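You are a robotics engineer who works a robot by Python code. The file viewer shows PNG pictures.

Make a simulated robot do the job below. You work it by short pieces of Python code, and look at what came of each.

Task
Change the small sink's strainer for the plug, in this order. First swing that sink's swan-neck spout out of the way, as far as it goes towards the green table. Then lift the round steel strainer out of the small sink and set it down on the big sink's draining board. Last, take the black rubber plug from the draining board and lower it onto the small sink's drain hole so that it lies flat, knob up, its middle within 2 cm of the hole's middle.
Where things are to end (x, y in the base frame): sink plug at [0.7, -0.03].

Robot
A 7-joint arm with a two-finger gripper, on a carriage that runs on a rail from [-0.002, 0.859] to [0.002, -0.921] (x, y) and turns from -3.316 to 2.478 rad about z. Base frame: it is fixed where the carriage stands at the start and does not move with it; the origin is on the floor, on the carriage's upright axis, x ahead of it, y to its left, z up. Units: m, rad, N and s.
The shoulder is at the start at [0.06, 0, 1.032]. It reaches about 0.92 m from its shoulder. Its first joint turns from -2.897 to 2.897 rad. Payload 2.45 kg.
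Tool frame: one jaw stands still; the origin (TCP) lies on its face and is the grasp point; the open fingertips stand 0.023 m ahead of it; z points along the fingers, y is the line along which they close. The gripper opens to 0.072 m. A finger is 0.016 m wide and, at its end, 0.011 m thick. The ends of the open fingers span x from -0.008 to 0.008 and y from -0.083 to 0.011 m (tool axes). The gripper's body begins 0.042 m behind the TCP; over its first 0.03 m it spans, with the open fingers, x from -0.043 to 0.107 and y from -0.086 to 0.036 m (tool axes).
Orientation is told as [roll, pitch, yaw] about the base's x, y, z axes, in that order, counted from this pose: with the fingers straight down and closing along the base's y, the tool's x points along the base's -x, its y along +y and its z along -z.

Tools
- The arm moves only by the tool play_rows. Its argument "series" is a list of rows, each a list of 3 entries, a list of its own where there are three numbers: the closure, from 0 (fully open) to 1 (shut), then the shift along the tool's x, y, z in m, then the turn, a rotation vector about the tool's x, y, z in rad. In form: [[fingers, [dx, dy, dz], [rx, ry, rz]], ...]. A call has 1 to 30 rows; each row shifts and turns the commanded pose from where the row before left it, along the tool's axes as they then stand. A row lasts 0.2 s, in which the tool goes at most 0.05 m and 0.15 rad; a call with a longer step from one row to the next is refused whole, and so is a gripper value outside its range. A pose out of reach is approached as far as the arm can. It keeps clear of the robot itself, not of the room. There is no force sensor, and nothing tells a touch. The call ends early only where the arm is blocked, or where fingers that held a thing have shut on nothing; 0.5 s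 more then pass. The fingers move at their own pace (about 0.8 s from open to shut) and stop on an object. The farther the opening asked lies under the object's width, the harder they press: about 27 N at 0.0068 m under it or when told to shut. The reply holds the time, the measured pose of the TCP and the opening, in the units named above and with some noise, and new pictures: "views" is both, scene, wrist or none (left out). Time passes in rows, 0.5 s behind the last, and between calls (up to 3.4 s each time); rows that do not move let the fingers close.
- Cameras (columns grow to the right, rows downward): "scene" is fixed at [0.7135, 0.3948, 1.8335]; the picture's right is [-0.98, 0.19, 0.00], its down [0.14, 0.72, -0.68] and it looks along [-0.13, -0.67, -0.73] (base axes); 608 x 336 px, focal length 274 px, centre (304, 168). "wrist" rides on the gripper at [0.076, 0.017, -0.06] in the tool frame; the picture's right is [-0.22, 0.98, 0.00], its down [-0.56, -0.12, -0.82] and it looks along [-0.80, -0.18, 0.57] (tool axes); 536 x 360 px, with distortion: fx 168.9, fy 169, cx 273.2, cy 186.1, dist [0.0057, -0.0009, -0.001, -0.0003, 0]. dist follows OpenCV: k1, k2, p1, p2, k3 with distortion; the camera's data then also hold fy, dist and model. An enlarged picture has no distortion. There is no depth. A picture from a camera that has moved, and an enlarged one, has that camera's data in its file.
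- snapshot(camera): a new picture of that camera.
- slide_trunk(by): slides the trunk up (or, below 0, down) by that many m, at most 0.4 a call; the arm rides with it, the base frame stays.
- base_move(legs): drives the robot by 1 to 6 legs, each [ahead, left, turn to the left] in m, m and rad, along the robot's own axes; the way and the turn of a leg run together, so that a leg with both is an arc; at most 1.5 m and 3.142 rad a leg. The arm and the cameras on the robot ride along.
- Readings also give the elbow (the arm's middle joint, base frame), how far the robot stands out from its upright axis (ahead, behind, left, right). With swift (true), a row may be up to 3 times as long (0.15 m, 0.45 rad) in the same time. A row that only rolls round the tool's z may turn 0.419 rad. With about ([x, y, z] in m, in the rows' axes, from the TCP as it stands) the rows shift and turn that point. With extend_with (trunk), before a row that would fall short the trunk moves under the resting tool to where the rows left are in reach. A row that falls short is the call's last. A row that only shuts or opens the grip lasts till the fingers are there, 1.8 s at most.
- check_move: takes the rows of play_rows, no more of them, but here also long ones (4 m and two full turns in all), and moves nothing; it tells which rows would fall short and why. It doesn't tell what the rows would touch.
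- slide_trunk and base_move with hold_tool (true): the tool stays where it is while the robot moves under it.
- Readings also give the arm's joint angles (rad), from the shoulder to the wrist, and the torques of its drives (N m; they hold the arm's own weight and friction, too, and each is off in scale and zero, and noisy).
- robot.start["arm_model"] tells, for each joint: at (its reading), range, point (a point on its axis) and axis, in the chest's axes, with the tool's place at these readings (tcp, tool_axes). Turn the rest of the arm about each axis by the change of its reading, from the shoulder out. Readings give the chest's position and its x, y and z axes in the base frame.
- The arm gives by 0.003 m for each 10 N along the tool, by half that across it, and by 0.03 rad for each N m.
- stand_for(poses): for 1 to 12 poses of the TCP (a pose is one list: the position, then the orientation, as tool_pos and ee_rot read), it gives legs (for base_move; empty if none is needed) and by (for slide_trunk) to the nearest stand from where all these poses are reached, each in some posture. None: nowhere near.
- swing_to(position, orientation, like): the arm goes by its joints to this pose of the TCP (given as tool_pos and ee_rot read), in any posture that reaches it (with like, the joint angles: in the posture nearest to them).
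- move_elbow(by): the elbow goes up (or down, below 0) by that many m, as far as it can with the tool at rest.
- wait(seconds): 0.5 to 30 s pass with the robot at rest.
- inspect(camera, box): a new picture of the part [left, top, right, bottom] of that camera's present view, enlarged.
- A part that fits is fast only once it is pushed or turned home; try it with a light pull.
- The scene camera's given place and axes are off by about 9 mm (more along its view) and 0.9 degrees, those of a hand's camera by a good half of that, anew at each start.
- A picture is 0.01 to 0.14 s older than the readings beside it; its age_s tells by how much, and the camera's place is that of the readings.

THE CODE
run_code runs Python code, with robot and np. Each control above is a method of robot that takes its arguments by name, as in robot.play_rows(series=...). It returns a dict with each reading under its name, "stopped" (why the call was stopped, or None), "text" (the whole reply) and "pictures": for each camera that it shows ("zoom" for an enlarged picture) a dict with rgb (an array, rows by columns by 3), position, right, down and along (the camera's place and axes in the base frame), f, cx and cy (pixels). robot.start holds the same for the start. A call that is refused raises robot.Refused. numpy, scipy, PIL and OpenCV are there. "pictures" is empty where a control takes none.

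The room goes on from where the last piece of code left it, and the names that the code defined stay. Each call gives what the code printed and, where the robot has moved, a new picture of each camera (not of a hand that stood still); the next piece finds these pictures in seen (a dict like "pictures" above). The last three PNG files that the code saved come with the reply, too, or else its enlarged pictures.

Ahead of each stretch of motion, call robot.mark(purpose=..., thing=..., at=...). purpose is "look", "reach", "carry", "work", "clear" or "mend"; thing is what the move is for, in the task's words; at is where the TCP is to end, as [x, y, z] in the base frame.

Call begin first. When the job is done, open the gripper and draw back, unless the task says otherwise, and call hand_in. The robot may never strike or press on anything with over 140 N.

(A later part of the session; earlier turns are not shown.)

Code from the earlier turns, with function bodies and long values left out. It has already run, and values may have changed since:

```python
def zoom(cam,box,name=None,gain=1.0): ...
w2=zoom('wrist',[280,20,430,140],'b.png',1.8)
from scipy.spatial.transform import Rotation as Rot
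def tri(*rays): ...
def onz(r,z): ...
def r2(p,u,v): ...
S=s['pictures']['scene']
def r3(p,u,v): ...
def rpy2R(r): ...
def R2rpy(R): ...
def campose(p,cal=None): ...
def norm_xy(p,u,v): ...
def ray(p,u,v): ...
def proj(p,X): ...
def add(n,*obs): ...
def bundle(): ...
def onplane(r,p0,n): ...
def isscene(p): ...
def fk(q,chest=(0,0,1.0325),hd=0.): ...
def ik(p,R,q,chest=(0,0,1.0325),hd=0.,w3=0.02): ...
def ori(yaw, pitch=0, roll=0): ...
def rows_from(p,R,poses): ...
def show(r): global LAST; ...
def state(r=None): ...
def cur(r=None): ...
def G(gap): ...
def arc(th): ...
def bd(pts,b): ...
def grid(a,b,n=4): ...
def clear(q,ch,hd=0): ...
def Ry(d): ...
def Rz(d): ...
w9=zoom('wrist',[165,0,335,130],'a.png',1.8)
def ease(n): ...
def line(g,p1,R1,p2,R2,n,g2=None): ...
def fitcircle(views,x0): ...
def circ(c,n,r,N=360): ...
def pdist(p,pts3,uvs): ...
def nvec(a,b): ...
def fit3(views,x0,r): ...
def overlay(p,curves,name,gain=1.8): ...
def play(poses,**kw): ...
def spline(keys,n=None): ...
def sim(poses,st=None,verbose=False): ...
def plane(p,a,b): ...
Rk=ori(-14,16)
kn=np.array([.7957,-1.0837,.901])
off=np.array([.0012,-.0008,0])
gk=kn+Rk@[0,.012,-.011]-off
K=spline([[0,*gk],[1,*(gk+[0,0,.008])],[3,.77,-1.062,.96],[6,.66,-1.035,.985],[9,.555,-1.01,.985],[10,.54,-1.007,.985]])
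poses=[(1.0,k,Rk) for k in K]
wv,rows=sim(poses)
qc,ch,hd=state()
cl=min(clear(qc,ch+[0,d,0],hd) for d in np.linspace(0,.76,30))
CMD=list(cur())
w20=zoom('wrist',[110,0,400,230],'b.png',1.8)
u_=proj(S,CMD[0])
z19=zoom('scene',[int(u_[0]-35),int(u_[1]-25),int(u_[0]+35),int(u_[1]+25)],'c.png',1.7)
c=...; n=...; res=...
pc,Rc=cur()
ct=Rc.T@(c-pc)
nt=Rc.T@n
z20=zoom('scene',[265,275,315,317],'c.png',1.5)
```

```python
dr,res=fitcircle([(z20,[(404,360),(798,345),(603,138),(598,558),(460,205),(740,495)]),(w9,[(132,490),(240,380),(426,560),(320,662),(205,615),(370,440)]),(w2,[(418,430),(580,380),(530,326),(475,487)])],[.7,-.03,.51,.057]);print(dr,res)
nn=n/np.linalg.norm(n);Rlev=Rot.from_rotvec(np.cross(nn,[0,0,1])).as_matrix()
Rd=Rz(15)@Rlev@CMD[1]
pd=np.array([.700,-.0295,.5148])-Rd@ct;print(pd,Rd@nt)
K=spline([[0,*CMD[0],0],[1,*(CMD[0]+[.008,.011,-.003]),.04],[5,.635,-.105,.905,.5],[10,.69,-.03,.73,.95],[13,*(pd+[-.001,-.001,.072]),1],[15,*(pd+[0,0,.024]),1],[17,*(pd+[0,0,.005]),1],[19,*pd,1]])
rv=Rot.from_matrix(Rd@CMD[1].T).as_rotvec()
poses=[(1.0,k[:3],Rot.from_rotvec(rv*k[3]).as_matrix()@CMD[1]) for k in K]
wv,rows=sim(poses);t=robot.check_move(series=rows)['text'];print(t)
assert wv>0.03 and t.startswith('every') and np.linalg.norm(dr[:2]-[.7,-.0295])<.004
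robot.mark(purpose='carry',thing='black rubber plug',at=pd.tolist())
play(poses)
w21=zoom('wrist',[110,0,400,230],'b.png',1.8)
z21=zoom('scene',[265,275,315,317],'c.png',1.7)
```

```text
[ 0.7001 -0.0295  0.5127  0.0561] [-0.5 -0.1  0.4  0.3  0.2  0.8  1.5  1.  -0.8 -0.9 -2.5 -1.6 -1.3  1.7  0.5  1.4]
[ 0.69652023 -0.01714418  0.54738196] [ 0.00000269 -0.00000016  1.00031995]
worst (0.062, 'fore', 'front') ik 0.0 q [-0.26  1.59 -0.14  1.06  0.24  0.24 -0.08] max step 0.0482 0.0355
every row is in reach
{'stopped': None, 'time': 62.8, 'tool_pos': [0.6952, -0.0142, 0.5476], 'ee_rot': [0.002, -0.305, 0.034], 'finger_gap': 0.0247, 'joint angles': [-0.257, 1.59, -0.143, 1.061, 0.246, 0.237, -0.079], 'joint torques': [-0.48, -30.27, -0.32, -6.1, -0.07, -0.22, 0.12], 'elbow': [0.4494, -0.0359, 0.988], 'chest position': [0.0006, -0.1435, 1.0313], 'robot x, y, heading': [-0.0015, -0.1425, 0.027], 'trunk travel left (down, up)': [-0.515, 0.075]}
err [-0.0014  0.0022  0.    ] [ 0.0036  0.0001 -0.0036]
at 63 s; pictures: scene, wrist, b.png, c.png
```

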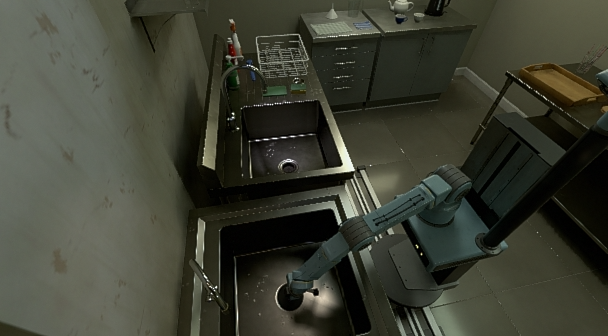

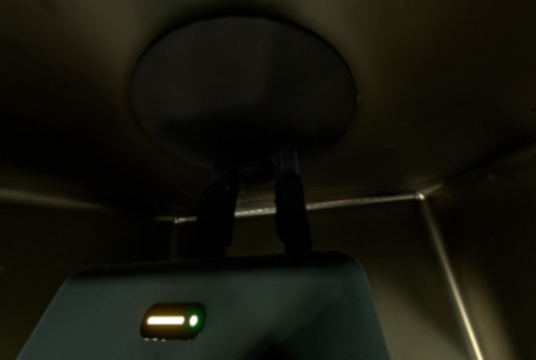

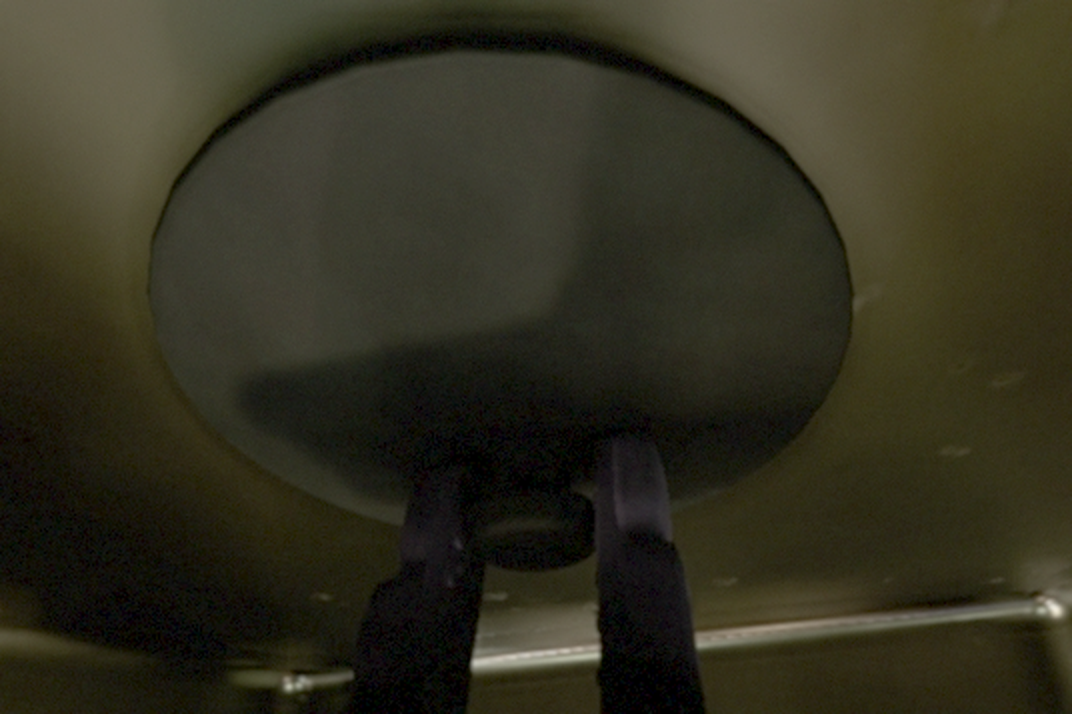

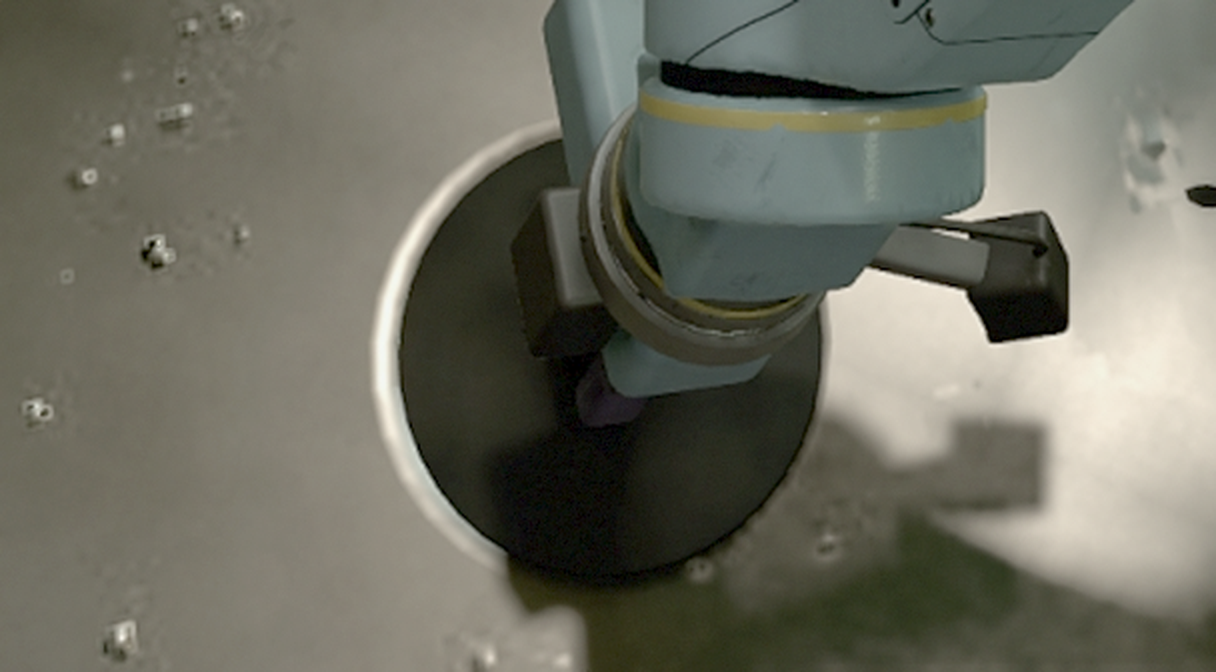

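```python
p1=pd+[0,0,-.0012];g=G(.045);yv=Rd@[0,1,0]
end=np.array([.55,-.09,.96])
K=spline([[0,*(p1+yv*.005+[0,0,.005])],[1,*(p1+yv*.006+[-.003,0,.025])],[3,.68,-.018,.655],[7,.63,-.05,.83],[10,.562,-.084,.945],[11,*end]])
poses=[(1.0,p1,Rd),(g,p1,Rd),(g,p1+yv*.005+[0,0,.005],Rd)]+[(max(0,g*(1-i/4)),k,Rd) for i,k in enumerate(K)]
wv,rows=sim(poses);t=robot.check_move(series=rows)['text'];print(t)
assert wv>0.03 and t.startswith('every')
robot.mark(purpose='clear',thing='black rubber plug',at=end.tolist())
play(poses)
z22=zoom('scene',[265,275,315,317],'a.png',1.7)
z23=zoom('scene',[180,250,290,320],'b.png',1.7)
z24=zoom('scene',[220,25,335,112],'c.png',1.6)
```

```text
worst (0.061, 'fore', 'front') ik 0.0 q [-0.23  0.48 -0.18  2.05  0.1   0.37 -0.2 ] max step 0.0508 0.0
every row is in reach
Traceback (most recent call last):
  File "code38", line 9, in <module>
    play(poses)
    ~~~~^^^^^^^
  File "code24", line 4, in play
    r=robot.play_rows(series=rows,**kw); show(r)
Refused: row 12 steps farther than a row can; nothing moved
at 63 s; pictures: scene, wrist
```

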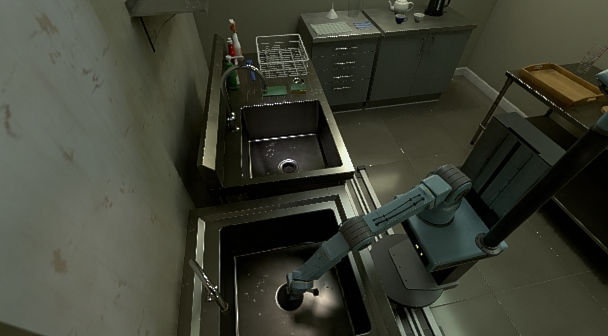

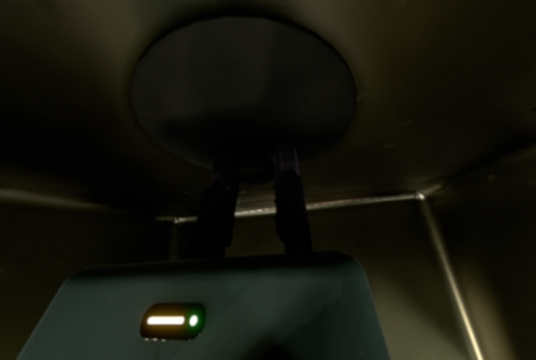

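```python
K=spline([[0,*(p1+yv*.005+[0,0,.005])],[1,*(p1+yv*.006+[-.003,0,.025])],[3,.68,-.018,.65],[7,.635,-.046,.81],[11,.562,-.084,.945],[12,*end]])
poses=[(1.0,p1,Rd),(g,p1,Rd),(g,p1+yv*.005+[0,0,.005],Rd)]+[(max(0,g*(1-i/4)),k,Rd) for i,k in enumerate(K)]
wv,rows=sim(poses);assert wv>0.03
robot.mark(purpose='clear',thing='black rubber plug',at=end.tolist())
play(poses)
z22=zoom('scene',[265,275,315,317],'a.png',1.7)
z23=zoom('scene',[180,250,290,320],'b.png',1.7)
z24=zoom('scene',[220,25,335,112],'c.png',1.6)
```

```text
worst (0.061, 'fore', 'front') ik 0.0 q [-0.23  0.48 -0.18  2.05  0.1   0.37 -0.2 ] max step 0.0442 0.0
{'stopped': None, 'time': 67.1, 'tool_pos': [0.5499, -0.0917, 0.9602], 'ee_rot': [-0.001, -0.307, 0.045], 'finger_gap': 0.0717, 'joint angles': [-0.248, 0.476, -0.211, 2.059, 0.166, 0.367, -0.271], 'joint torques': [0.88, -20.53, 0.15, -6.85, -0.08, -0.29, 0.0], 'elbow': [0.2724, -0.0875, 1.3739], 'chest position': [0.0006, -0.1435, 1.0312], 'robot x, y, heading': [-0.0015, -0.1425, 0.027], 'trunk travel left (down, up)': [-0.515, 0.075]}
err [-0.0009 -0.0017  0.0003] [ 0.0033 -0.0026  0.0062]
at 67 s; pictures: scene, wrist, a.png, b.png, c.png
```

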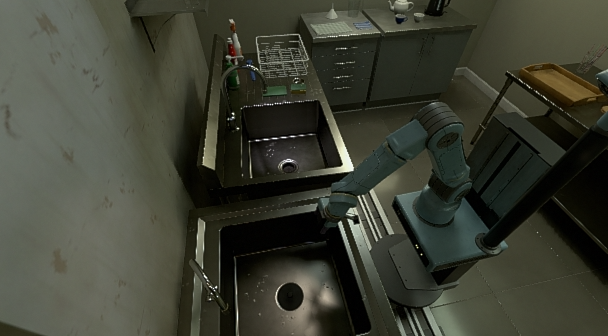

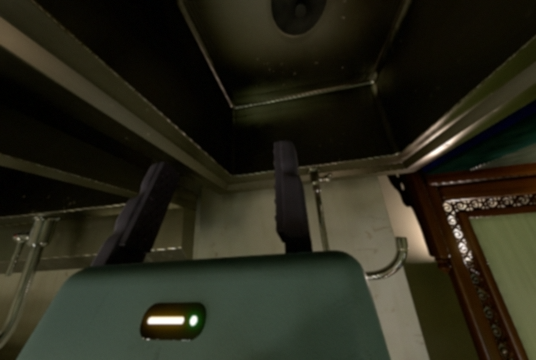

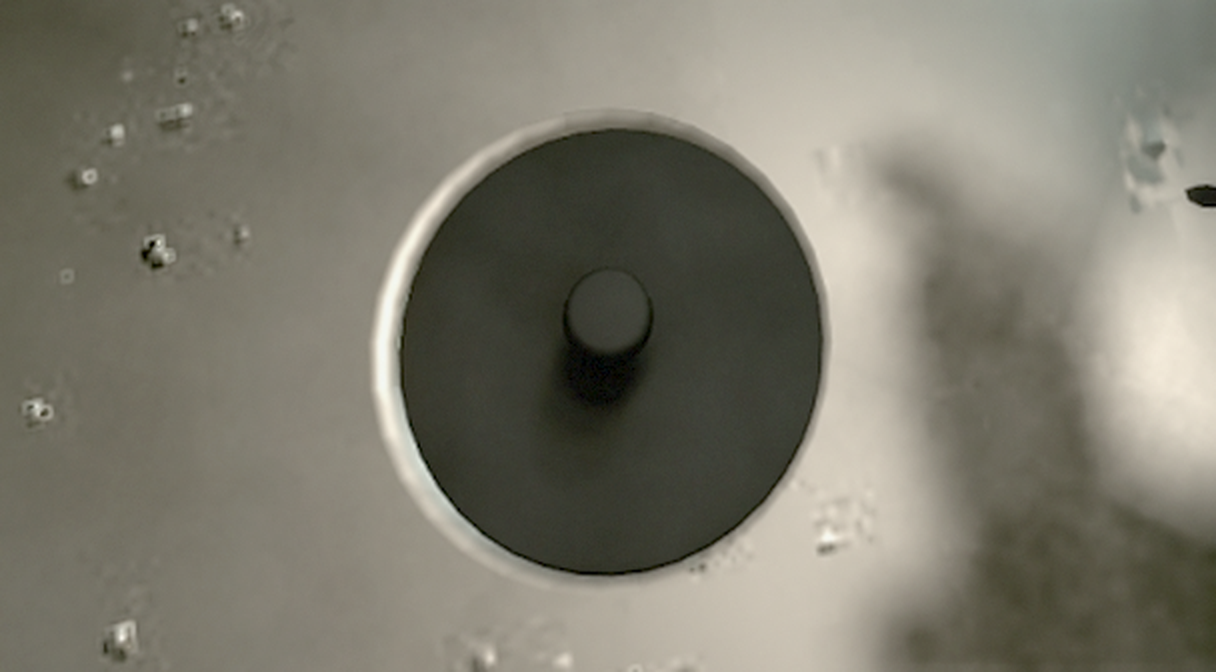

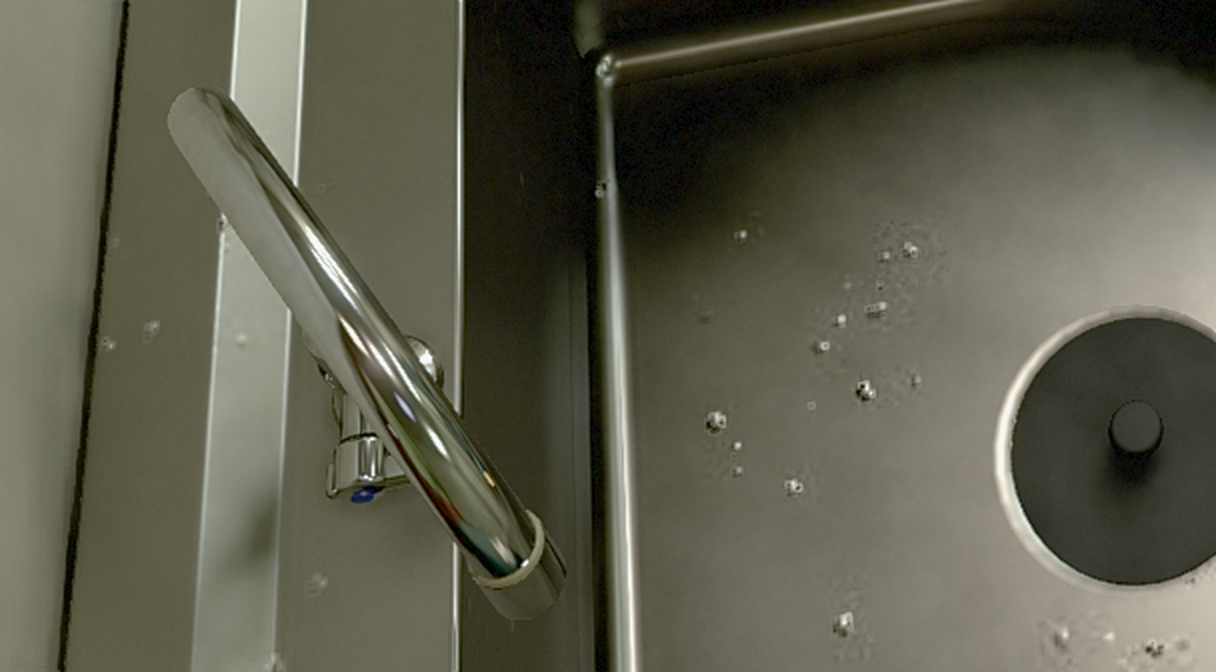

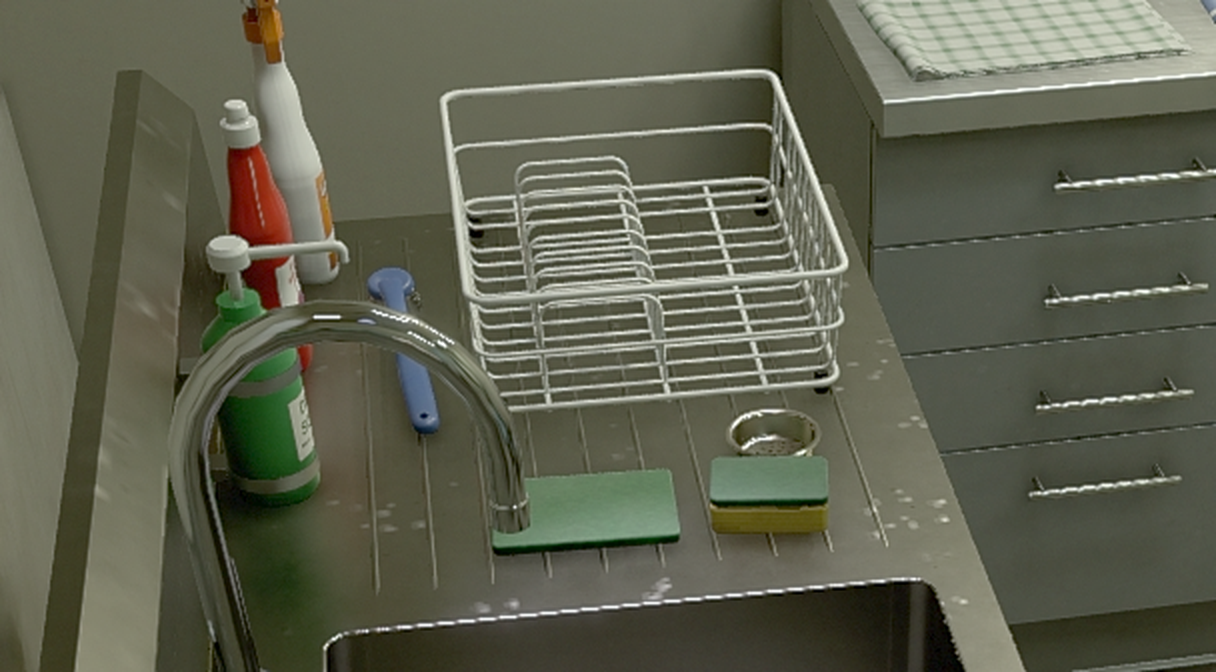

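```python
pts=np.array([onz(r2(z22,*uv),.515) for uv in [(401,362),(823,342),(620,128),(603,576)]]);m=pts.mean(0)
print(m,np.linalg.norm(m[:2]-dr[:2]),'knob top',onz(r2(z22,608,311),.543))
```

```text
[ 0.6972   -0.026425  0.515   ] 0.0042267747751684225 knob top [ 0.6971 -0.0275  0.543 ]
at 67 s; pictures: none, as the robot has not moved
```

Request:
hand_in()

```text
Handed in.
```

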